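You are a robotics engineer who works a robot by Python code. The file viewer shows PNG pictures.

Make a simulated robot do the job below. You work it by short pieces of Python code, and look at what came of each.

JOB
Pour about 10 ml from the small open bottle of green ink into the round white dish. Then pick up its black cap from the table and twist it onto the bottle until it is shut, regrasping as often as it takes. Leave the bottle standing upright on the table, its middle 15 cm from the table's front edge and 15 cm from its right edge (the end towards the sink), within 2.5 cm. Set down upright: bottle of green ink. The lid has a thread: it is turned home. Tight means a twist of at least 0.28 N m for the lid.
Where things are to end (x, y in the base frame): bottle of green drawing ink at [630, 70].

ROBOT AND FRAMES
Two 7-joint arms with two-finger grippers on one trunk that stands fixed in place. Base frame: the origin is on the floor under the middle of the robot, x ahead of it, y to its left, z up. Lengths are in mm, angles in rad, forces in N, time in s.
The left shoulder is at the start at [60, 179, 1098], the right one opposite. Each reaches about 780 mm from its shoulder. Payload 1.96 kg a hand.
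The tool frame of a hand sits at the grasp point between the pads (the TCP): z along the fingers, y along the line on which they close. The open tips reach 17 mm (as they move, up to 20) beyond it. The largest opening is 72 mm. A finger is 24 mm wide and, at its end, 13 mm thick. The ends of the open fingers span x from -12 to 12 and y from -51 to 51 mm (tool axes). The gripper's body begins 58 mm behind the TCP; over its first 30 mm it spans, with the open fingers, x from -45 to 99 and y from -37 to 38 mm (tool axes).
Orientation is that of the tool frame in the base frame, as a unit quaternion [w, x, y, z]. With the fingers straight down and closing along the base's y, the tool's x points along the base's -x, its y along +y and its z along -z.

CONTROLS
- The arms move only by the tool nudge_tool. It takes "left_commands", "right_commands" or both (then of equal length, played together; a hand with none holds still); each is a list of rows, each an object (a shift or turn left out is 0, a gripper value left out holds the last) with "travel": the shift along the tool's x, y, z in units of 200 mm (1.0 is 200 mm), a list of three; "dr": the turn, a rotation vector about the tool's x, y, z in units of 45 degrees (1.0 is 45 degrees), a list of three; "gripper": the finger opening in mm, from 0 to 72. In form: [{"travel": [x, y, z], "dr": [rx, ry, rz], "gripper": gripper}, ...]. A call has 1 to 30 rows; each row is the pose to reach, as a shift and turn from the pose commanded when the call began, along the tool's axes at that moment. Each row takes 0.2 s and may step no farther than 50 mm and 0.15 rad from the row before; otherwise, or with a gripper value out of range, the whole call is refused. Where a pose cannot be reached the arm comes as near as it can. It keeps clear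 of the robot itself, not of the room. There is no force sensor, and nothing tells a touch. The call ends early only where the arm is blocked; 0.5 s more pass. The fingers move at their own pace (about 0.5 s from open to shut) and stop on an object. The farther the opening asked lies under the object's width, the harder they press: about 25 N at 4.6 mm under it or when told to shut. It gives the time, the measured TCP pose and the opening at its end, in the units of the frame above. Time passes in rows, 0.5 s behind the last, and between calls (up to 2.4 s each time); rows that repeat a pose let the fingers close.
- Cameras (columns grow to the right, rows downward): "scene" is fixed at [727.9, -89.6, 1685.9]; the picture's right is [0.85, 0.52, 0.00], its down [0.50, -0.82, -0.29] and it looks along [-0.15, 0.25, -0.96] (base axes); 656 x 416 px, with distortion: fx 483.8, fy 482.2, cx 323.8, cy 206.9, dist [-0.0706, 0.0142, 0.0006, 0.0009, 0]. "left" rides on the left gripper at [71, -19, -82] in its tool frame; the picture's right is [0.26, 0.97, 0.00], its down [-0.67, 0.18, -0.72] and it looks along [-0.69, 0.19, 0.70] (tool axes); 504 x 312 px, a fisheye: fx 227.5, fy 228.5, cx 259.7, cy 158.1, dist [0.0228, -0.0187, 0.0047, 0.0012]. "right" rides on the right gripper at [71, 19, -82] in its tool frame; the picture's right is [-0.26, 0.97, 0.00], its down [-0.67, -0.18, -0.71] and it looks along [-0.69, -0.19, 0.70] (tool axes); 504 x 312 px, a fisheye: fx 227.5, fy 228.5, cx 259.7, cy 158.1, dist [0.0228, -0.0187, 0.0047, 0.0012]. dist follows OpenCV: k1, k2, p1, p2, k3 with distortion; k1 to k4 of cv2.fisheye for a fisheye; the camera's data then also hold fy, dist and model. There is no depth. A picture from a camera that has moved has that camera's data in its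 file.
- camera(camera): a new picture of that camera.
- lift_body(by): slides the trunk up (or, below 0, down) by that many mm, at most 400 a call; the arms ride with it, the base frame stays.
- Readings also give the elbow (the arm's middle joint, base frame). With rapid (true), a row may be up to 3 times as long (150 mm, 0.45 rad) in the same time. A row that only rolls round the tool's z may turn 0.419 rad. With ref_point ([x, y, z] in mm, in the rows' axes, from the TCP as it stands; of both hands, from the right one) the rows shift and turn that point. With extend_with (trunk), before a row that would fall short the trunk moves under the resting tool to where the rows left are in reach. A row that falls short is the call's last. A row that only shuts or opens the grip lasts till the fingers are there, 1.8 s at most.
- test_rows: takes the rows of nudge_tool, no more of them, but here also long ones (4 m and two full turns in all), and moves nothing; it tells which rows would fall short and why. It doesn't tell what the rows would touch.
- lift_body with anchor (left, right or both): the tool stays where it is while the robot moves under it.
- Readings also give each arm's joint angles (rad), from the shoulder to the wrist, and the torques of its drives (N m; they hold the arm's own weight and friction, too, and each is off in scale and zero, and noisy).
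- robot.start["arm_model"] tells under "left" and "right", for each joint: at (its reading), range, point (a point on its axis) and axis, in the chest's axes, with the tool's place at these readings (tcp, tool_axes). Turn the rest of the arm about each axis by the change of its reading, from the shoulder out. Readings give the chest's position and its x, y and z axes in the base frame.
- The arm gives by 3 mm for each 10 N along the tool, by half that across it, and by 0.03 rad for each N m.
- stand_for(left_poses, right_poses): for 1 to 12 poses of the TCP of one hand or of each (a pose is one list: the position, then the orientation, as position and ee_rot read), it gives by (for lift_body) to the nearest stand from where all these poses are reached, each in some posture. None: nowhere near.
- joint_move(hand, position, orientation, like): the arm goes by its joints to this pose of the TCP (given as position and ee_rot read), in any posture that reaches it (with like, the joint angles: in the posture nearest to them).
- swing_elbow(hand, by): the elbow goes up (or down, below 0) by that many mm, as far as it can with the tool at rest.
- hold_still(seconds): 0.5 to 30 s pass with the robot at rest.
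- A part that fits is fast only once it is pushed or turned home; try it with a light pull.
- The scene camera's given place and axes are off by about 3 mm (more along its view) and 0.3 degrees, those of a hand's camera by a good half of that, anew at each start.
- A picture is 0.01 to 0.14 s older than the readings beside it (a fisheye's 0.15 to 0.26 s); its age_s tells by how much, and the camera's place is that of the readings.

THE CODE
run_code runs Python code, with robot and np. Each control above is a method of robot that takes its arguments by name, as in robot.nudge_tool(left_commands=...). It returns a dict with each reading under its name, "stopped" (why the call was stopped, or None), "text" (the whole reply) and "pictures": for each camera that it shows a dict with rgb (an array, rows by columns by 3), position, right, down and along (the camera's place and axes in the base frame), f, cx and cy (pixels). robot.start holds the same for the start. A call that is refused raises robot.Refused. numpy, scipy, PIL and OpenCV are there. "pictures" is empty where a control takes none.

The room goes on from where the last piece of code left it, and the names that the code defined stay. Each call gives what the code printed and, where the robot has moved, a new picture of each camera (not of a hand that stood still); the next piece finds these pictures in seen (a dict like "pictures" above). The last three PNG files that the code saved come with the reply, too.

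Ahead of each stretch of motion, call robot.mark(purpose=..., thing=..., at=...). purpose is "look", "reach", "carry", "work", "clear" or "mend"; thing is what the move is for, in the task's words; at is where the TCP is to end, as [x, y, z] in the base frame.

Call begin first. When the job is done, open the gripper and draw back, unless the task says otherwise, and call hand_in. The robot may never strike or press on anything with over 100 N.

Request:
begin()

```text
The code runs in /workdir/runs/start0.
time: 0.0
left_position: [413.0, 258.3, 1016.5]
left_ee_rot: [0.001, -0.001, 1.0, 0.0]
left_grip_width: 72.1
left_joint angles: [0.197, 0.183, -0.031, 1.997, 0.007, 0.96, -0.232]
left_joint torques: [-0.49, -8.38, -0.06, -5.9, 0.04, 0.02, -0.04]
left_elbow: [141.5, 197.8, 1356.7]
right_position: [398.4, -55.0, 1013.8]
right_ee_rot: [0.0, 0.0, 1.0, -0.001]
right_grip_width: 71.7
right_joint angles: [-0.475, 0.188, -0.134, 2.005, 0.03, 0.949, 0.326]
right_joint torques: [-0.7, -14.11, 0.17, -4.63, 0.03, 0.01, 0.1]
right_elbow: [137.6, -140.6, 1357.6]
trunk travel left (down, up): [-643.0, 347.0]
chest position: [2.0, 1.6, 1097.7]
chest axes: [[1.0, 0.0, -0.0015], [0.0, 1.0, -0.0005], [0.0015, 0.0005, 1.0]]
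at 0 s; pictures: scene, right, left
```

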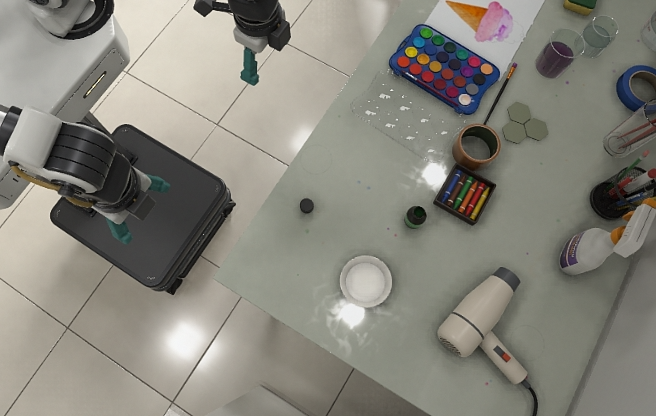

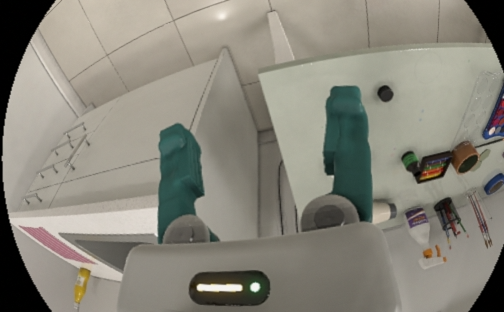

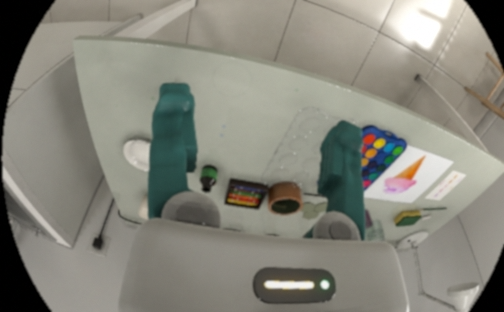

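```python
import cv2, numpy as np, json
from PIL import Image
S=robot.start
print(S.keys())
for k,v in S.items():
    if k not in('pictures','text'): print(k, v)
for c,p in S['pictures'].items():
    print(c,{k:v for k,v in p.items() if k!='rgb'})
def up(p,box,s,name):
    im=Image.fromarray(p['rgb'] if isinstance(p,dict) else p).crop(box)
    im=im.resize((im.width*s,im.height*s),Image.BICUBIC); im.save(name)
P0=S['pictures']
up(P0['scene'],(200,130,520,370),4,'a.png')
up(P0['right'],(250,20,504,290),4,'b.png')
up(P0['left'],(60,20,380,250),4,'c.png')
```

```text
dict_keys(['stopped', 'text', 'time', 'left_position', 'left_ee_rot', 'left_grip_width', 'left_joint angles', 'left_joint torques', 'left_elbow', 'right_position', 'right_ee_rot', 'right_grip_width', 'right_joint angles', 'right_joint torques', 'right_elbow', 'trunk travel left (down, up)', 'chest position', 'chest axes', 'pictures', 'arm_model'])
stopped None
time 0.0
left_position [413.0, 258.3, 1016.5]
left_ee_rot [0.001, -0.001, 1.0, 0.0]
left_grip_width 72.1
left_joint angles [0.197, 0.183, -0.031, 1.997, 0.007, 0.96, -0.232]
left_joint torques [-0.49, -8.38, -0.06, -5.9, 0.04, 0.02, -0.04]
left_elbow [141.5, 197.8, 1356.7]
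right_position [398.4, -55.0, 1013.8]
right_ee_rot [0.0, 0.0, 1.0, -0.001]
right_grip_width 71.7
right_joint angles [-0.475, 0.188, -0.134, 2.005, 0.03, 0.949, 0.326]
right_joint torques [-0.7, -14.11, 0.17, -4.63, 0.03, 0.01, 0.1]
right_elbow [137.6, -140.6, 1357.6]
trunk travel left (down, up) [-643.0, 347.0]
chest position [2.0, 1.6, 1097.7]
chest axes [[1.0, 0.0, -0.0015], [0.0, 1.0, -0.0005], [0.0015, 0.0005, 1.0]]
arm_model {'left': {'at': [0.19687, 0.18309, -0.03142, 1.99683, 0.00698, 0.95976, -0.23178], 'range': [[-2.25147, 2.25147], [-0.31416, 2.70526], [-2.56563, 2.56563], [0.03491, 2.56563], [-2.86234, 2.86234], [-2.00713, 0.95993], [-3.00197, 3.00197]], 'point': [[58.6, 178.0, -99.4], [58.4, 178.0, 0.6], [72.7, 180.8, 80.2], [139.3, 195.2, 259.8], [238.6, 218.4, 231.0], [408.8, 258.5, 109.5], [409.0, 258.6, 39.5]], 'axis': [[-0.0015, -0.0005, 1.0], [-0.1956, 0.9807, 0.0002], [-0.1771, -0.0351, -0.9836], [-0.2258, 0.9742, 0.0059], [-0.7991, -0.1887, 0.5708], [-0.2297, 0.9733, 0.0001], [-0.0035, -0.001, 1.0]], 'slides': [False, False, False, False, False, False, False], 'tcp': [409.4, 258.7, -78.5], 'tool_axes': [[-1.0, 0.0001, -0.0035], [0.0001, 1.0, 0.001], [0.0035, 0.001, -1.0]]}, 'right': {'at': [-0.47543, 0.18797, -0.13474, 2.00591, 0.02985, 0.94928, 0.32603], 'range': [[-2.25147, 2.25147], [-0.31416, 2.70526], [-2.56563, 2.56563], [0.03491, 2.56563], [-2.86234, 2.86234], [-2.00713, 0.95993], [-3.00197, 3.00197]], 'point': [[58.6, -179.1, -99.6], [58.4, -179.1, 0.4], [71.7, -172.2, 80.0], [134.9, -144.9, 259.3], [230.9, -111.4, 229.2], [395.1, -56.0, 105.6], [395.2, -56.0, 35.6]], 'axis': [[0.0015, 0.0005, -1.0], [-0.4577, 0.8891, -0.0002], [0.1647, 0.085, 0.9827], [-0.3363, 0.9414, -0.0251], [0.7714, 0.2601, -0.5808], [-0.3201, 0.9474, -0.0008], [0.0021,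 -0.0002, -1.0]], 'slides': [False, False, False, False, False, False, False], 'tcp': [395.5, -56.1, -82.4], 'tool_axes': [[-1.0, 0.0002, -0.0021], [0.0002, 1.0, -0.0002], [0.0021, -0.0002, -1.0]]}}
scene {'position': array([ 727.9,  -89.6, 1685.9]), 'right': array([0.8532, 0.5216, 0.    ]), 'down': array([ 0.4989, -0.8161, -0.2918]), 'along': array([-0.1522,  0.2489, -0.9565]), 'f': 483.8, 'cx': 323.8, 'cy': 206.9, 'fy': 482.2, 'dist': array([-0.0706,  0.0142,  0.0006,  0.0009,  0.    ]), 'model': 'radial', 'age_s': 0.065}
right {'position': array([ 327. ,  -35.1, 1095.6]), 'right': array([ 2.616e-01,  9.651e-01, -5.000e-04]), 'down': array([ 0.6746, -0.1825,  0.7153]), 'along': array([ 0.6903, -0.1875, -0.6989]), 'f': 227.5, 'cx': 259.7, 'cy': 158.1, 'fy': 228.5, 'dist': array([ 0.0228, -0.0187,  0.0047,  0.0012]), 'model': 'fisheye', 'age_s': 0.187}
left {'position': array([ 341.1,  240.6, 1099.4]), 'right': array([-0.2618,  0.9651, -0.0012]), 'down': array([0.6738, 0.1838, 0.7157]), 'along': array([ 0.6909,  0.1865, -0.6984]), 'f': 227.5, 'cx': 259.7, 'cy': 158.1, 'fy': 228.5, 'dist': array([ 0.0228, -0.0187,  0.0047,  0.0012]), 'model': 'fisheye', 'age_s': 0.225}
at 0 s; pictures: a.png, b.png, c.png
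```

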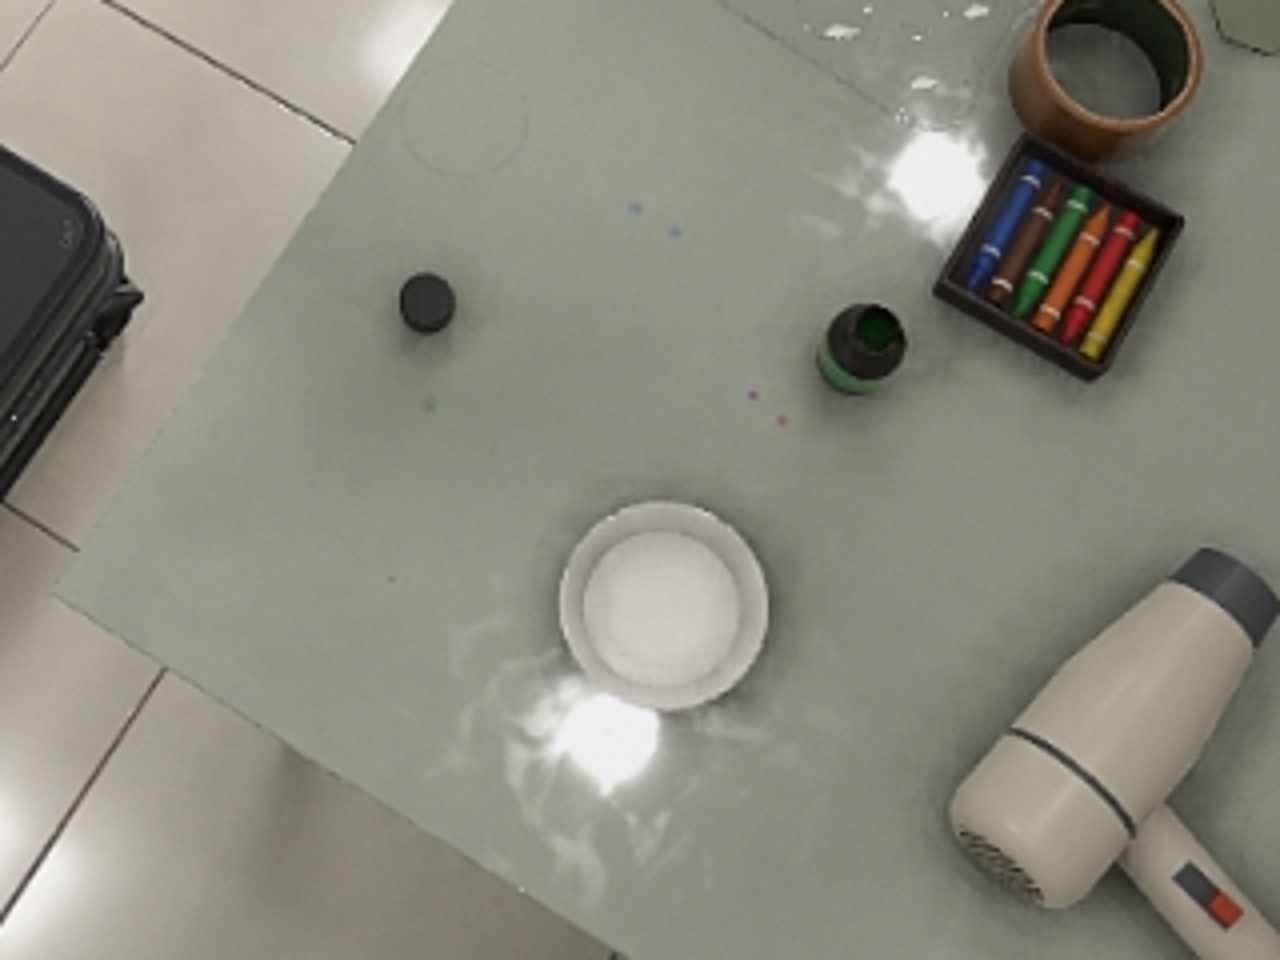

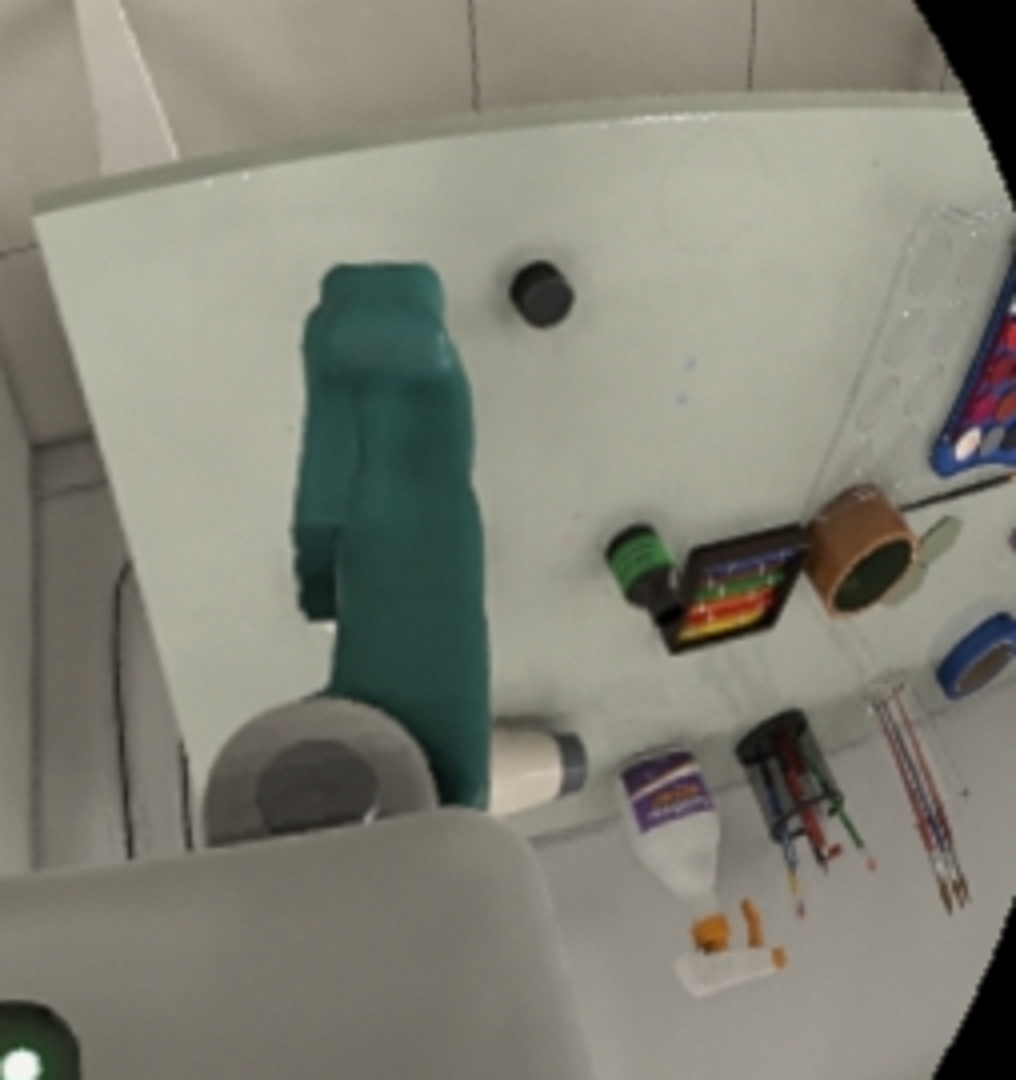

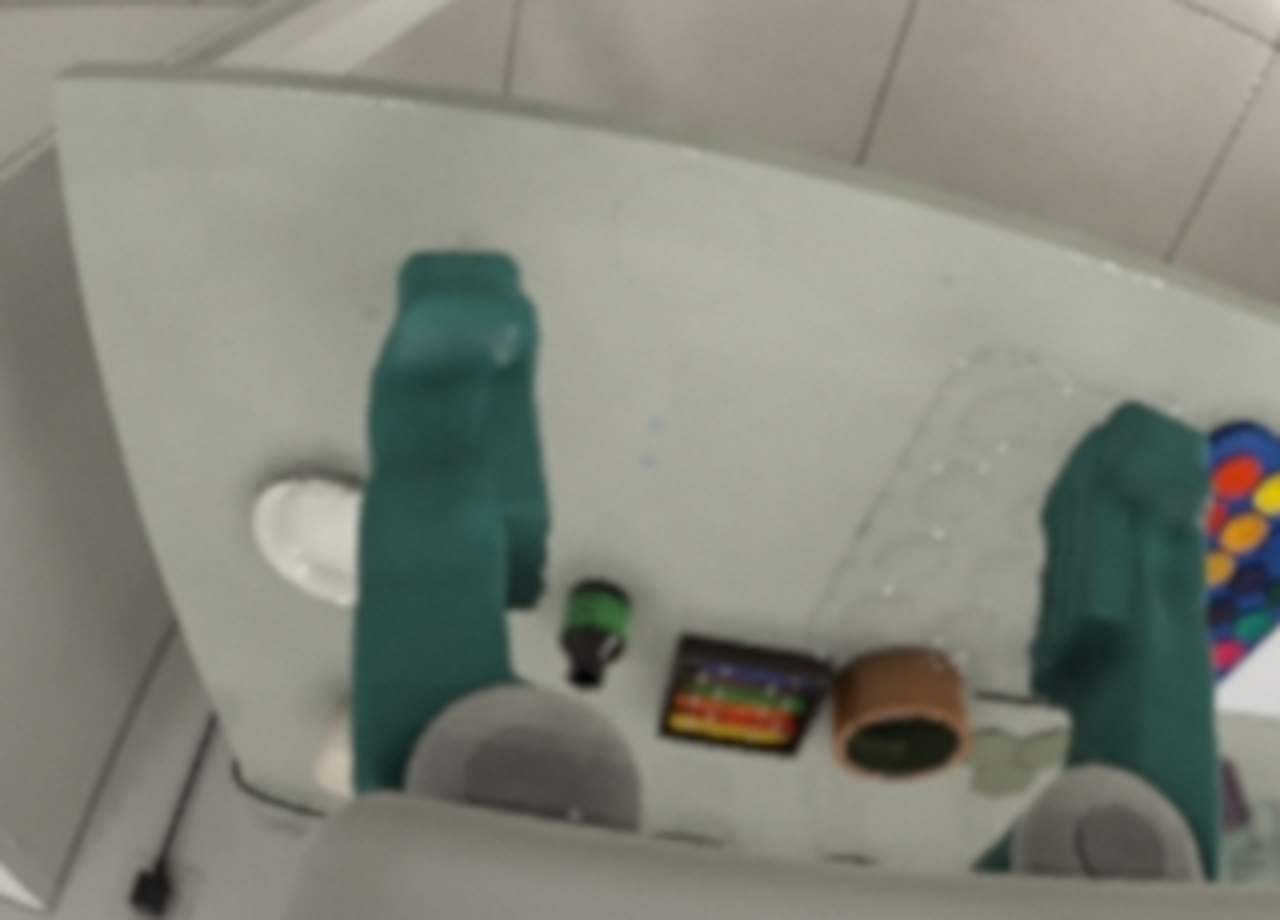

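```python
from scipy.spatial.transform import Rotation as Rot, Slerp
from scipy.optimize import least_squares
np.set_printoptions(precision=3,suppress=True,linewidth=160)
def Kof(p): return np.array([[p['f'],0,p['cx']],[0,p['fy'],p['cy']],[0,0,1.]])
def Rc(p):
    R=np.stack([p['right'],p['down'],p['along']],1); u,s,vt=np.linalg.svd(R); return u@vt
def ray(p,uv):
    uv=np.array(uv,float).reshape(-1,1,2)
    if p['model']=='fisheye':
        xd=(uv[0,0]-[p['cx'],p['cy']])/[p['f'],p['fy']]; td=np.linalg.norm(xd); k=p['dist']; t=td
        for i in range(20):
            f=t*(1+k[0]*t**2+k[1]*t**4+k[2]*t**6+k[3]*t**8)-td
            t-=f/(1+3*k[0]*t**2+5*k[1]*t**4+7*k[2]*t**6+9*k[3]*t**8)
        d=np.r_[np.sin(t)*xd/max(td,1e-9),np.cos(t)]
    else:
        n=cv2.undistortPoints(uv,Kof(p),np.array(p['dist']))[0,0]; d=np.r_[n,1]
    d=Rc(p)@d; return np.array(p['position'],float),d/np.linalg.norm(d)
def proj(p,X):
    X=np.array(X,float).reshape(-1,3); c=(X-p['position'])@Rc(p); k=p['dist']
    if p['model']=='fisheye':
        r=np.hypot(c[:,0],c[:,1]); t=np.arctan2(r,c[:,2]); td=t*(1+k[0]*t**2+k[1]*t**4+k[2]*t**6+k[3]*t**8)
        xy=c[:,:2]/np.maximum(r,1e-9)[:,None]*td[:,None]
        return xy*[p['f'],p['fy']]+[p['cx'],p['cy']]
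    return cv2.projectPoints(c,np.zeros(3),np.zeros(3),Kof(p),np.array(k))[0][:,0]
def onz(p,uv,z):
    o,d=ray(p,uv); return o+d*(z-o[2])/d[2]
def tri(obs):
    A=np.zeros((3,3));b=np.zeros(3)
    for p,uv in obs:
        o,d=ray(p,uv); M=np.eye(3)-np.outer(d,d); A+=M;b+=M@o
    X=np.linalg.solve(A,b)
    return X,[np.round(proj(p,X)[0]-uv,2) for p,uv in obs]
def px(u,v,box,s): return (box[0]+(u+.5)/s-.5, box[1]+(v+.5)/s-.5)
sc,ri,le=P0['scene'],P0['right'],P0['left']
A=lambda u,v:px(u,v,(200,130),4);B=lambda u,v:px(u,v,(250,20),4);C=lambda u,v:px(u,v,(60,20),4)
print('corner',tri([(sc,A(53,594)),(ri,B(34,217)),(le,C(56,82))]))
print('blue1',tri([(sc,A(636,208)),(ri,B(690,363)),(le,C(656,425))]))
print('blue2',tri([(sc,A(674,232)),(ri,B(682,399)),(le,C(647,461))]))
print('captop',tri([(sc,A(427,302)),(ri,B(546,301))]))
print('mouth',tri([(sc,A(878,327)),(ri,B(668,612)),(le,C(586,677))]))
print('purple',tri([(sc,A(753,395)),(ri,B(579,516))]))
up(sc,(390,190,440,240),16,'a.png')
up(ri,(385,135,435,185),16,'b.png')
up(le,(185,152,235,202),16,'c.png')
```

```text
corner (array([476.828, -78.649, 750.841]), [array([ 3.68, -0.11]), array([-0.07, -1.03]), array([-2.51, -1.59])])
blue1 (array([614.462, 238.69 , 754.132]), [array([ 1.54, -0.34]), array([ 0.89, -0.71]), array([-1.98, -0.9 ])])
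blue2 (array([637.532, 237.688, 754.785]), [array([ 1.6 , -0.52]), array([ 0.78, -0.77]), array([-2.03, -0.81])])
captop (array([551.303, 133.275, 772.895]), [array([ 0.01, -0.04]), array([-0.04,  0.01])])
mouth (array([748.645, 227.012, 809.923]), [array([ 1.3 , -0.49]), array([ 0.7 , -0.47]), array([-1.55, -0.67])])
purple (array([711.798, 180.052, 757.345]), [array([-0.02,  0.07]), array([ 0.06, -0.01])])
at 0 s; pictures: a.png, b.png, c.png
```

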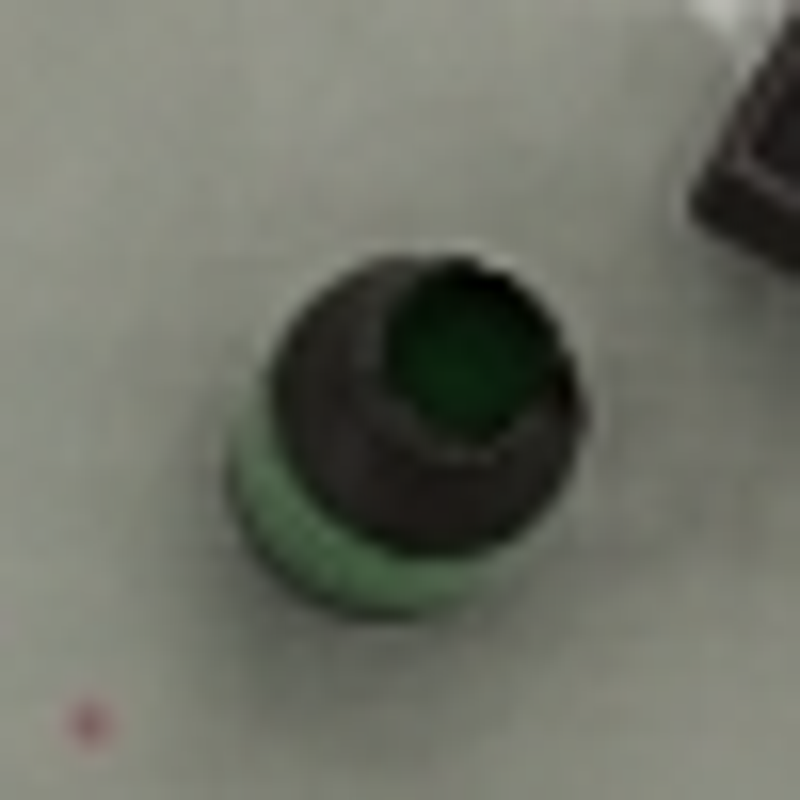

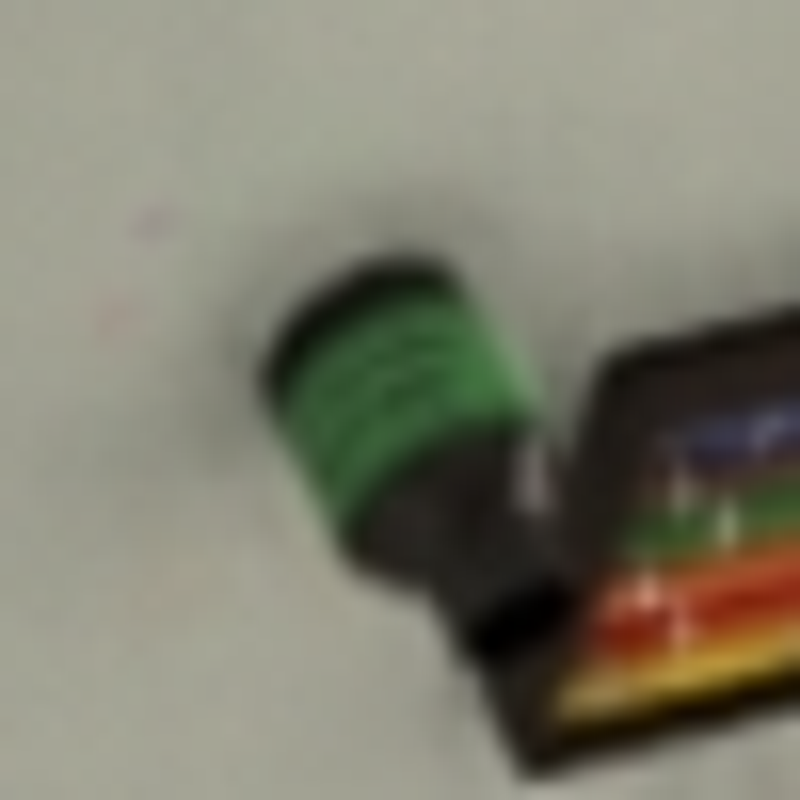

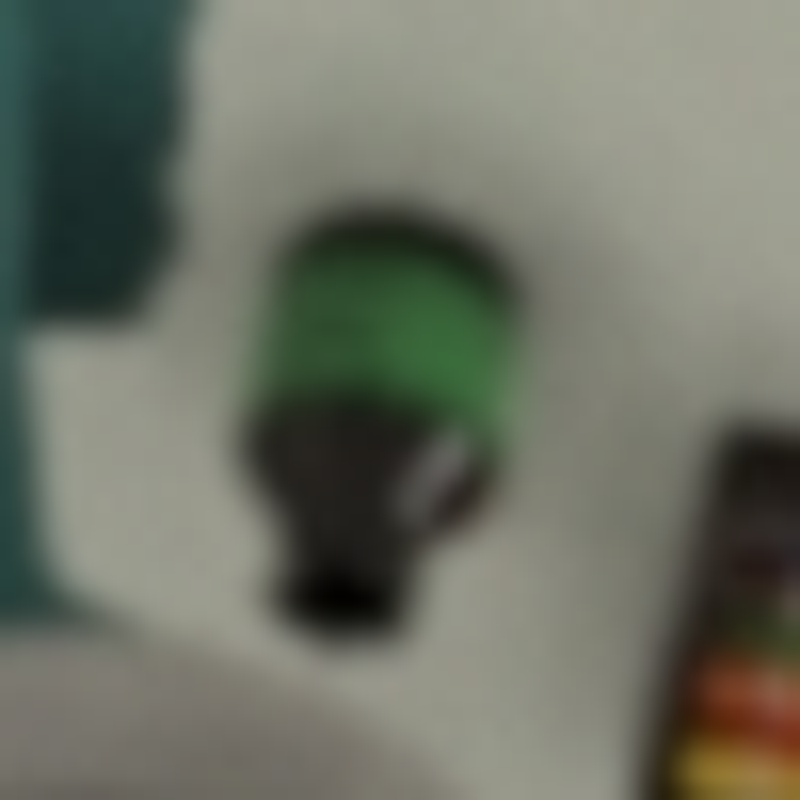

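```python
up(sc,(330,245,400,315),12,'a.png')
up(sc,(180,0,310,100),8,'b.png')
up(sc,(0,100,190,260),6,'c.png')
for z in (750,770):
    print(z,'dish',onz(sc,A(664,604),z), np.linalg.norm(onz(sc,A(560,604),z)-onz(sc,A(769,604),z)), np.linalg.norm(onz(sc,A(584,608),z)-onz(sc,A(740,608),z)),onz(sc,A(662,608),z))
    print('corner',onz(sc,A(53,594),z), onz(sc,A(455,0),z),onz(sc,A(632,958),z))
    print('cap d',np.linalg.norm(onz(sc,A(399,302),z)-onz(sc,A(455,302),z)))
for nm,uv,z in [('crayon1',(433,203),775),('crayon2',(474,225),775),('crayon3',(496,185),775),('crayon4',(456,164),775),('pot',(480,143),810),('dryer nozzle',(495,275),790),('dryer nozzle',(520,282),790),('dryer rear',(437,335),790),('lid1',(351,107),755),('lid2',(428,160),755),('lid3',(378,72),755)]:
    print(nm,onz(sc,uv,z))
```

```text
750 dish [726.106  68.475 750.   ] 101.23434700830673 75.51035517140829 [726.255  66.289 750.   ]
corner [470.592 -82.601 750.   ] [469.892 289.765 750.   ] [796.126 -81.625 750.   ]
cap d 28.36045475601319
770 dish [726.145  65.097 770.   ] 99.07098880746672 73.89671364621523 [726.29   62.957 770.   ]
corner [476.091 -82.751 770.   ] [475.406 281.658 770.   ] [794.668 -81.795 770.   ]
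cap d 27.75439738330218
crayon1 [763.121 267.131 775.   ]
crayon2 [853.2   269.162 775.   ]
crayon3 [854.488 367.76  775.   ]
crayon4 [764.607 365.887 775.   ]
pot [783.966 414.207 810.   ]
dryer nozzle [928.537 196.659 790.   ]
dryer nozzle [975.028 209.252 790.   ]
dryer rear [885.944  43.243 790.   ]
lid1 [511.937 375.937 755.   ]
lid2 [711.322 353.122 755.   ]
lid3 [518.606 482.735 755.   ]
at 0 s; pictures: a.png, b.png, c.png
```

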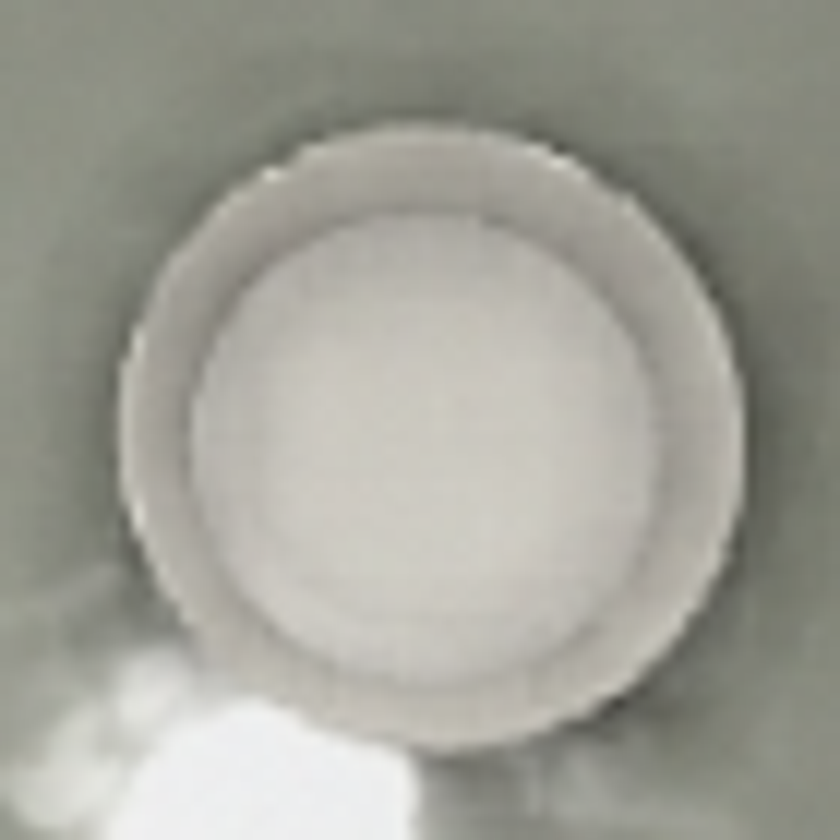

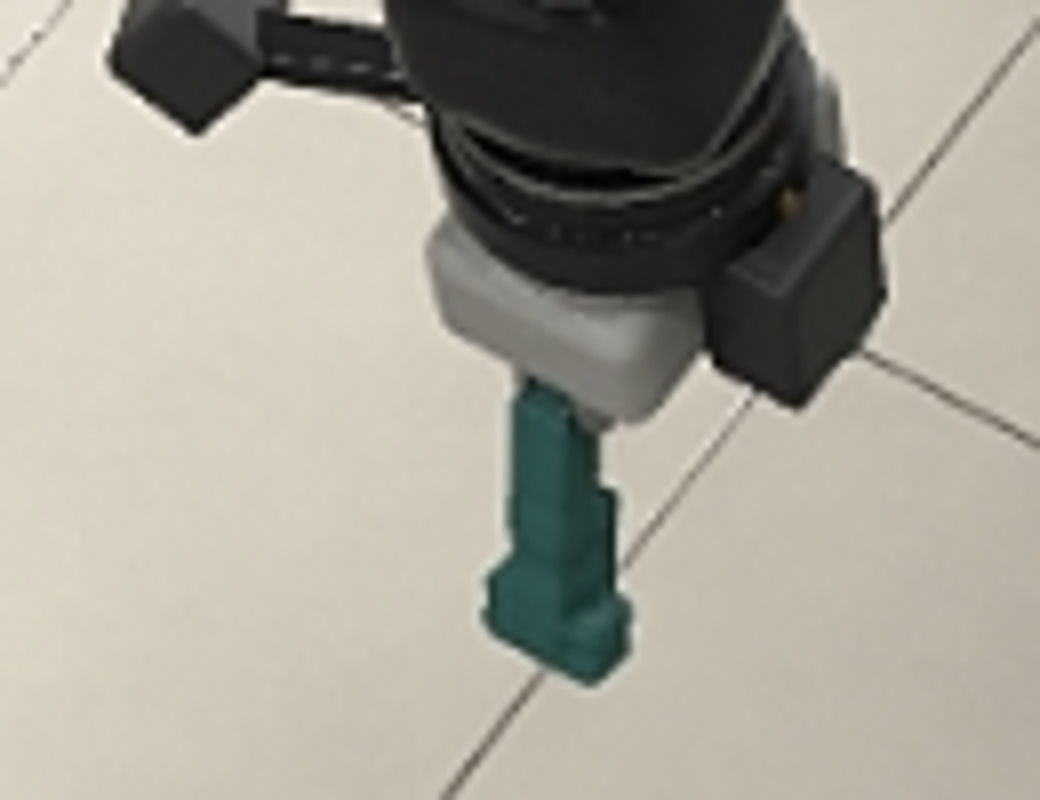

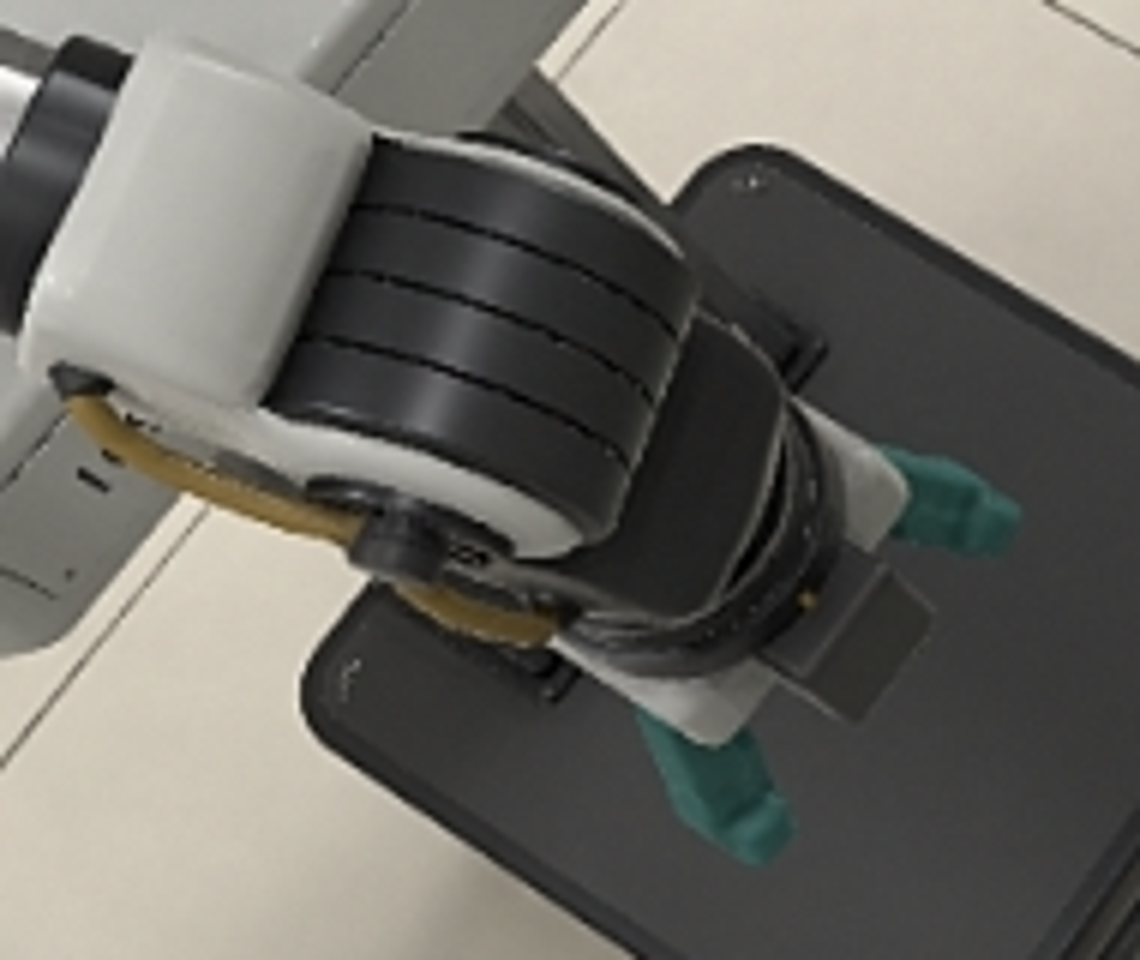

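```python
def Rq(q): return Rot.from_quat([q[1],q[2],q[3],q[0]]).as_matrix()
def qR(R):
    q=Rot.from_matrix(R).as_quat(); return [float(q[3]),float(q[0]),float(q[1]),float(q[2])]
def pose(r,h): return np.array(r[h+'_position'],float),Rq(r[h+'_ee_rot'])
def view(p,box,s,name,polys=(),pts=(),gamma=1.0):
    im=p['rgb'][box[1]:box[3],box[0]:box[2]]
    if gamma!=1: im=(255*(im/255.)**gamma).astype(np.uint8)
    im=cv2.resize(im,None,fx=s,fy=s,interpolation=cv2.INTER_CUBIC).copy()
    f=lambda uv:(((uv-np.array(box[:2]))+.5)*s-.5)
    for X,col in polys:
        uv=f(proj(p,X)); cv2.polylines(im,[np.round(uv*16).astype(np.int32)],False,col,1,cv2.LINE_AA,4)
    for X,col in pts:
        for uv in f(proj(p,X)): cv2.circle(im,tuple(np.round(uv).astype(int)),3,col,-1)
    Image.fromarray(im).save(name)
def circ(c,r,ax=(0,0,1),n=60):
    ax=np.array(ax,float);ax/=np.linalg.norm(ax); u=np.cross(ax,[1,0.01,0.02]);u/=np.linalg.norm(u);v=np.cross(ax,u)
    t=np.linspace(0,2*np.pi,n+1); return np.array(c)+r*(np.outer(np.cos(t),u)+np.outer(np.sin(t),v))
def rect(x0,x1,y0,y1,z): return np.array([[x0,y0,z],[x1,y0,z],[x1,y1,z],[x0,y1,z],[x0,y0,z]],float)
for h,box,s,nm in(('left',(180,0,310,100),8,'a.png'),('right',(0,100,190,260),6,'b.png')):
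    p,R=pose(S,h); T=lambda X:np.array(X)@R.T+p
    view(sc,box,s,nm,[(T(rect(-22,22,-37,38,-58)),(255,0,0)),(T(rect(-22,22,-37,38,-80)),(255,128,0)),(T(rect(-45,99,-37,38,-88)),(0,0,255)),(T(rect(-12,12,-51,51,17)),(255,0,255)),(T(circ([0,0,-100],35)),(0,255,0))],[(T([[71,-19 if h=='left' else 19,-82],[0,0,0],[0,0,-118],[0,0,-188]]),(255,255,0))],gamma=.6)
```

```text
at 0 s; pictures: a.png, b.png
```

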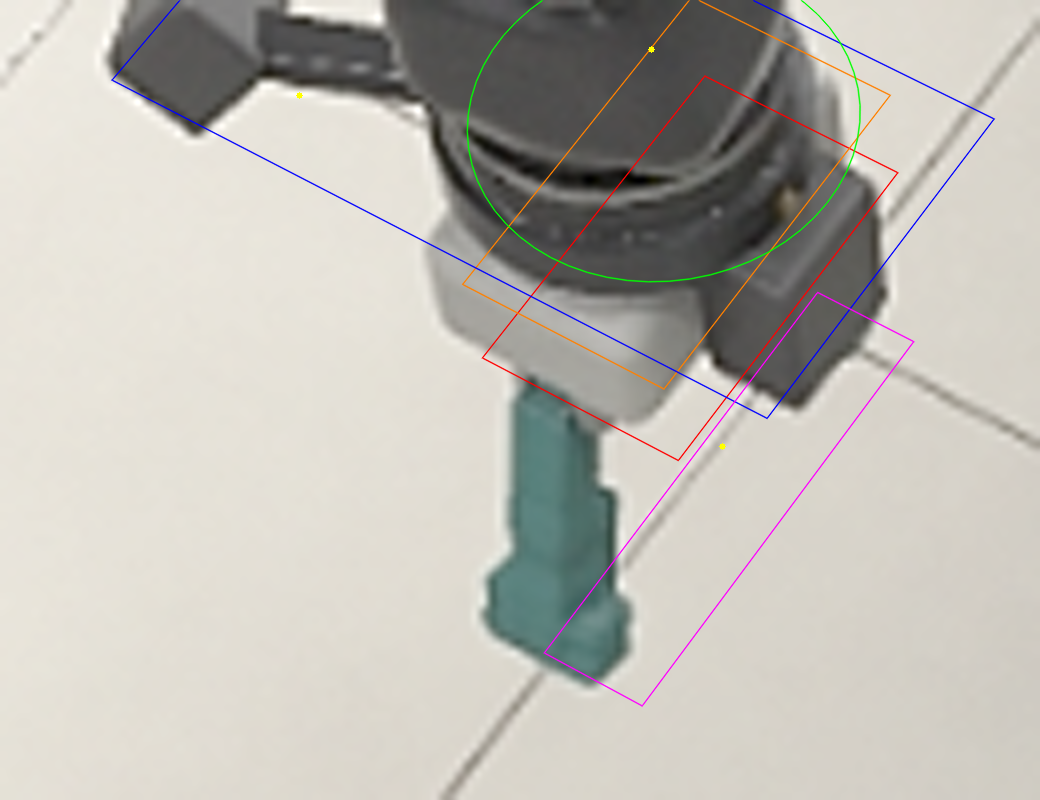

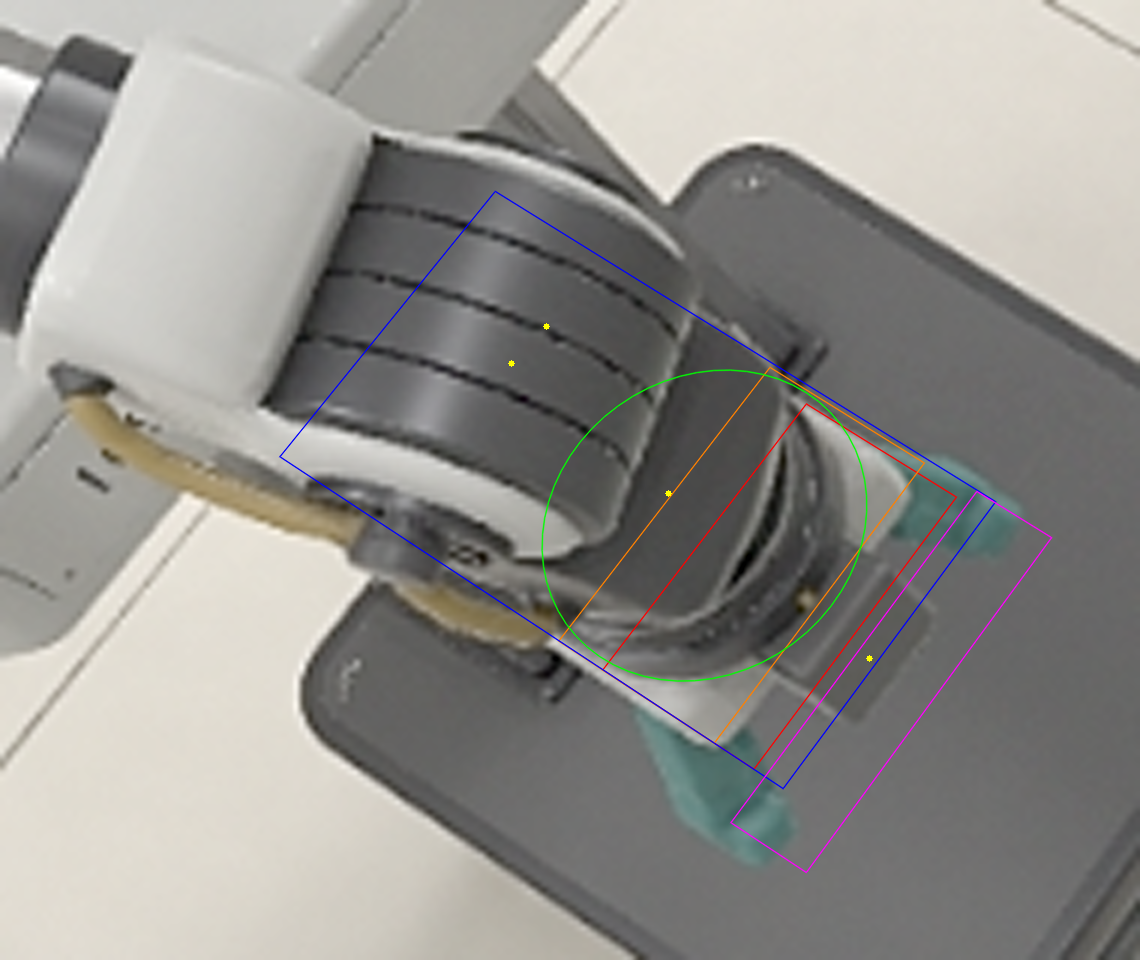

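```python
def avg(c,n=6):
    ps=[robot.camera(camera=c)['pictures'][c] for i in range(n)]
    p=dict(ps[-1]); p['f32']=np.mean([q['rgb'].astype(np.float32) for q in ps],0); p['rgb']=np.clip(p['f32']+.5,0,255).astype(np.uint8); return p
sc,ri,le=avg('scene'),avg('right'),avg('left')
def blob(p,uv,r=4):
    u,v=int(round(uv[0])),int(round(uv[1])); w=p['f32'][v-r:v+r+1,u-r:u+r+1]
    bg=np.median(np.r_[w[0],w[-1],w[:,0],w[:,-1]],0); d=np.linalg.norm(w-bg,axis=2); d=np.maximum(d-d.max()*.4,0)
    yy,xx=np.mgrid[-r:r+1,-r:r+1]; return (u+(d*xx).sum()/d.sum(),v+(d*yy).sum()/d.sum())
feat={'blue1':dict(s=A(636,208),r=B(690,363),l=C(656,425)),'blue2':dict(s=A(674,232),r=B(682,399),l=C(647,461)),
 'purple':dict(s=A(753,395),r=B(579,516)),'red':dict(s=A(783,421),r=B(569,540)),'dk':dict(s=A(391,579),r=B(288,428)),'gr':dict(s=A(429,405),l=C(370,313))}
cams=dict(s=sc,r=ri,l=le)
for n,f in feat.items():
    for k in f: f[k]=blob(cams[k],f[k],3)
    print(n,f,tri([(cams[k],f[k]) for k in f]))
def adj(p,x):
    q=dict(p); R=Rot.from_rotvec(x[3:6]).as_matrix()@Rc(p); q['position']=np.array(p['position'])+x[:3]; q['right'],q['down'],q['along']=R.T; return q
corner=dict(s=A(53,594),r=B(34,217),l=C(56,82))
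edges=[('s',A(455,0),0),('s',A(632,958),1),('s',(400,0),0),('r',B(680,118),0),('r',B(195,760),1),('l',C(1110,267),0),('l',C(172,615),1)]
def res(x):
    cs={k:adj(cams[k],x[6*i:6*i+6]) for i,k in enumerate('srl')}; zt=x[18]; r=[]
    r+=list(x[:3]/[3,3,5])+list(x[3:6]/.004)
    for i in(1,2): r+=list(x[6*i:6*i+3]/1.7)+list(x[6*i+3:6*i+6]/.004)
    for j,(n,f) in enumerate(feat.items()):
        X=np.r_[x[19+2*j:21+2*j],zt]
        for k in f: r+=list((proj(cs[k],X)[0]-f[k])/.3)
    for k in corner: r+=list((proj(cs[k],[480,-80,zt])[0]-corner[k])/.8)
    for k,uv,a in edges: r.append((onz(cs[k],uv,zt)[a]-[480,-80][a])/2)
    return np.array(r)
x0=np.r_[np.zeros(18),752,np.concatenate([onz(sc,f['s'],752)[:2] for f in feat.values()])]
o=least_squares(res,x0,x_scale='jac'); print(o.x); print(o.fun); print(np.sqrt(np.diag(np.linalg.inv(o.jac.T@o.jac))))
xs=o.x[:6]; sc2,ri2,le2=[adj(cams[k],o.x[6*i:6*i+6]) for i,k in enumerate('srl')]
print(tri([(sc2,A(878,327)),(ri2,px(525,620,(385,135),16)),(le2,px(340,605,(185,152),16))]))
print('captop',tri([(sc2,A(427,302)),(ri2,B(546,301))]))
view(ri,(370,80,405,110),24,'a.png',gamma=.6);view(ri,(390,140,430,180),20,'b.png',gamma=.5);view(sc,(398,200,433,235),24,'c.png',gamma=.5)
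```

```text
blue1 {'s': (np.float64(358.56026081133933), np.float64(181.50543988108186)), 'r': (np.float64(422.23360250678036), np.float64(110.70059031205422)), 'l': (np.float64(223.58890153000965), np.float64(125.9790273389456))} (array([614.383, 238.564, 754.91 ]), [array([ 1.57, -0.32]), array([ 0.92, -0.84]), array([-2.05, -0.8 ])])
blue2 {'s': (np.float64(368.31307998442736), np.float64(187.53117395502358)), 'r': (np.float64(419.96397059290655), np.float64(119.4399234359886)), 'l': (np.float64(221.22089463770052), np.float64(134.88626801853977))} (array([637.772, 237.62 , 754.703]), [array([ 1.49, -0.33]), array([ 0.88, -0.76]), array([-1.92, -0.76])])
purple {'s': (np.float64(387.6896881314502), np.float64(228.2602166707089)), 'r': (np.float64(395.43893837416334), np.float64(149.6333804715657))} (array([711.161, 179.849, 761.506]), [array([ 0.1 , -0.41]), array([-0.35,  0.06])])
red {'s': (np.float64(395.1896595388032), np.float64(234.7193405658893)), 'r': (np.float64(394.3546416118286), np.float64(157.0063822972792))} (array([729.745, 176.219, 766.727]), [array([ 0.31, -1.23]), array([-1.01,  0.18])])
dk {'s': (np.float64(297.45832397770334), np.float64(274.37974330439215)), 'r': (np.float64(325.0000000959681), np.float64(127.71418041895468))} (array([608.454,  12.505, 763.074]), [array([ 0.98, -1.8 ]), array([-2.02,  0.31])])
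gr {'s': (np.float64(306.7923234797066), np.float64(230.7749557141511)), 'l': (np.float64(152.53003831769993), np.float64(97.7536494052202))} (array([579.092,  96.578, 753.584]), [array([ 1.99, -0.87]), array([-1.69, -1.48])])
[  4.078   2.357   0.694   0.001  -0.008  -0.003   0.26   -1.564   0.296   0.003   0.011  -0.005   0.906  -0.49   -0.376   0.001   0.003   0.    744.925
 622.468 242.59  646.235 241.517 723.551 186.826 744.007 184.235 618.165  15.187 587.074  97.573]
[ 1.359  0.786  0.139  0.182 -1.955 -0.707  0.153 -0.92   0.174  0.667  2.707 -1.364  0.533 -0.288 -0.221  0.368  0.678  0.063 -1.363  0.206  2.127  1.583
 -0.547  0.098 -1.493  0.351  2.384  1.866 -0.491  0.063  0.103  0.625  0.519 -0.566  2.673 -0.226 -3.045 -4.518  1.289 -1.854 -2.356  0.075 -0.75   0.549
  0.823  0.39  -0.959  0.308  1.423  1.881 -1.724 -1.183  0.645  0.633 -1.47  -0.155  0.733 -0.141 -1.712]
[2.446 2.343 3.449 0.002 0.003 0.002 1.2   1.245 1.489 0.003 0.003 0.002 1.279 1.471 1.48  0.003 0.003 0.003 2.728 1.118 1.616 1.211 1.618 1.528 1.442 1.614
 1.439 1.15  0.829 1.016 1.043]
(array([759.183, 230.087, 802.444]), [array([-0.15,  0.37]), array([0.28, 0.35]), array([ 0.18, -0.35])])
captop (array([560.117, 140.494, 754.823]), [array([-0.06,  0.25]), array([ 0.26, -0.07])])
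at 0 s; pictures: a.png, b.png, c.png
```

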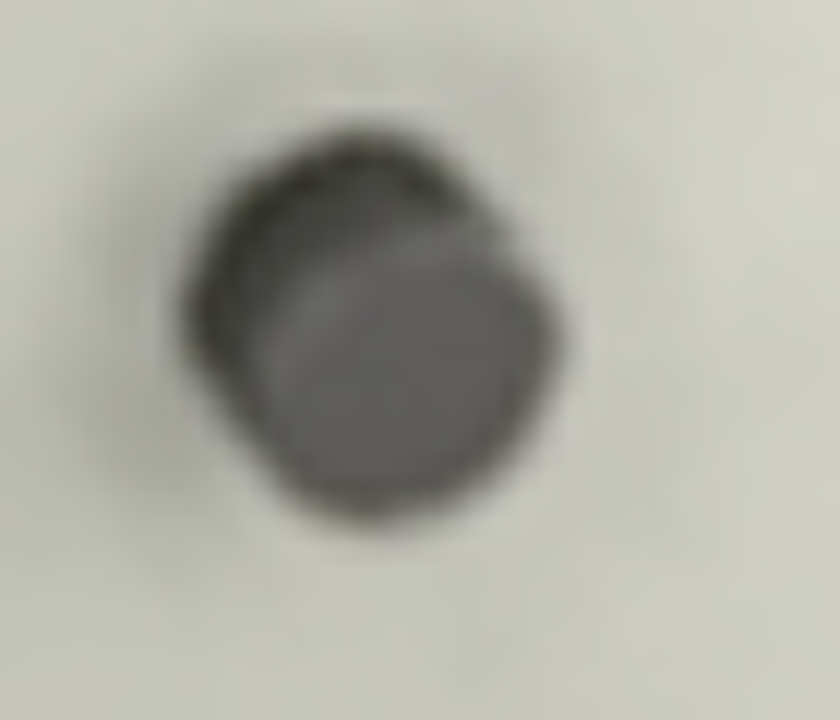

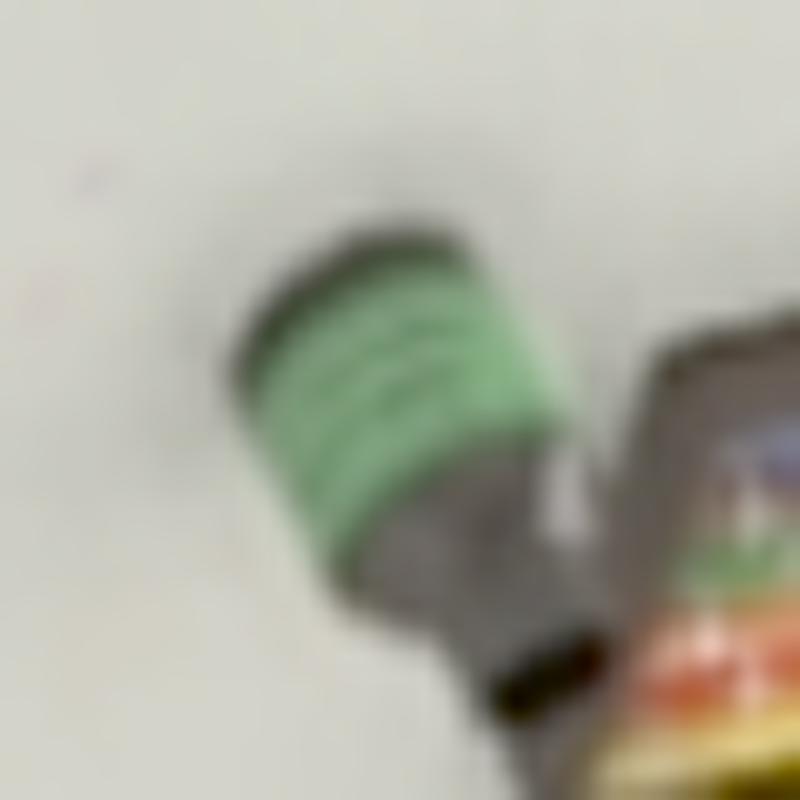

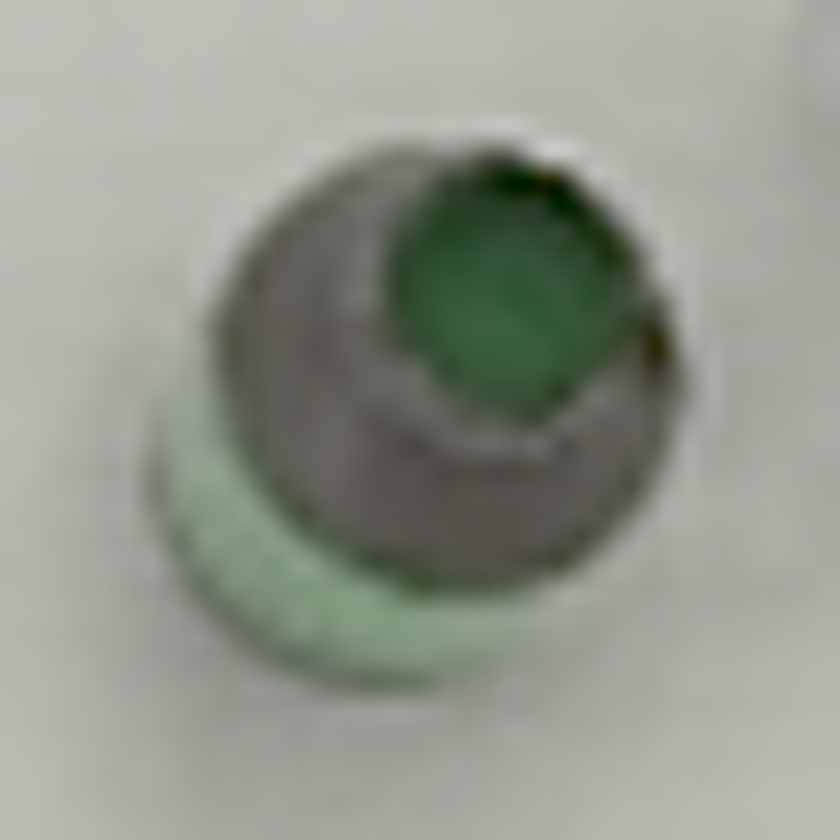

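```python
feat['dk']['r']=B(288,428); feat['purple']['r']=px(95,178,(390,140),20); feat['red']['r']=px(42,298,(390,140),20)
o=least_squares(res,x0,x_scale='jac',loss='soft_l1'); print(o.x); print(o.fun)
xs=o.x[:6]; sc2,ri2,le2=[adj(cams[k],o.x[6*i:6*i+6]) for i,k in enumerate('srl')]
mouth=tri([(sc2,px(505,288,(398,200),24)),(ri2,px(552,675,(390,140),20)),(le2,px(340,605,(185,152),16))]);print(mouth)
print('captop',tri([(sc2,A(427,302)),(ri2,px(408,385,(370,80),24))]))
zt=o.x[18]; m=mouth[0]
prof=[(19,0),(19,6),(19,35),(19,40),(12,48),(12,m[2]-zt)]
pl=[(circ([m[0],m[1],zt+h],r),(255,0,0)) for r,h in prof]
view(ri2,(390,140,430,180),20,'b.png',pl,gamma=.5);view(sc2,(398,200,433,235),24,'c.png',pl,gamma=.5);view(le2,(190,157,230,197),20,'a.png',pl,gamma=.5)

AM=S['arm_model']
def fk(h,q,chest=None,full=False):
    m=AM[h]; R=np.eye(3); t=np.zeros(3); pts=[];axs=[]
    for i in range(7):
        a=np.array(m['axis'][i]);a=a/np.linalg.norm(a);p=np.array(m['point'][i])
        pts.append(R@p+t);axs.append(R@a)
        Ri=Rot.from_rotvec(a*(q[i]-m['at'][i])).as_matrix(); t=R@(p-Ri@p)+t; R=R@Ri
    c=np.array(S['chest position']) if chest is None else np.array(chest)
    P=R@np.array(m['tcp'])+t+c; RR=R@np.array(m['tool_axes']).T
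    return (P,RR,np.array(pts)+c,np.array(axs)) if full else (P,RR)
for h in('left','right'): print(fk(h,S[h+'_joint angles'])[0],S[h+'_position'])
```

```text
[  2.696   0.512   1.002   0.001  -0.007  -0.004  -0.419   0.028  -0.337  -0.001   0.     -0.001   0.388  -0.909   0.219   0.      0.001  -0.002 747.006
 621.801 241.391 645.51  240.328 721.792 185.035 741.178 181.101 616.777  11.967 586.03   96.232]
[ 0.899  0.171  0.2    0.25  -1.86  -0.945 -0.246  0.017 -0.198 -0.258  0.104 -0.217  0.228 -0.535  0.129  0.058  0.25  -0.382  0.119 -0.452 -0.231 -0.192
 -0.287  0.208 -0.007 -0.37  -0.211  0.008 -0.154  0.152 -0.104 -0.003  0.101  0.176 -0.101  0.111  0.221  0.102 -0.059  0.447  0.369 -0.257 -0.001  0.172
  0.166 -0.1    0.206 -0.001  0.047  0.28  -1.52  -0.683  0.167 -0.202 -1.77   0.304  2.003 -0.225 -2.525]
(array([756.457, 228.267, 806.559]), [array([ 0.14, -0.58]), array([-0.4 ,  0.09]), array([-0.04, -0.05])])
captop (array([559.528, 138.42 , 762.275]), [array([ 0.07, -0.27]), array([-0.29,  0.07])])
[ 411.332  260.17  1019.184] [413.0, 258.3, 1016.5]
[ 397.789  -54.242 1015.534] [398.4, -55.0, 1013.8]
at 0 s; pictures: b.png, c.png, a.png
```

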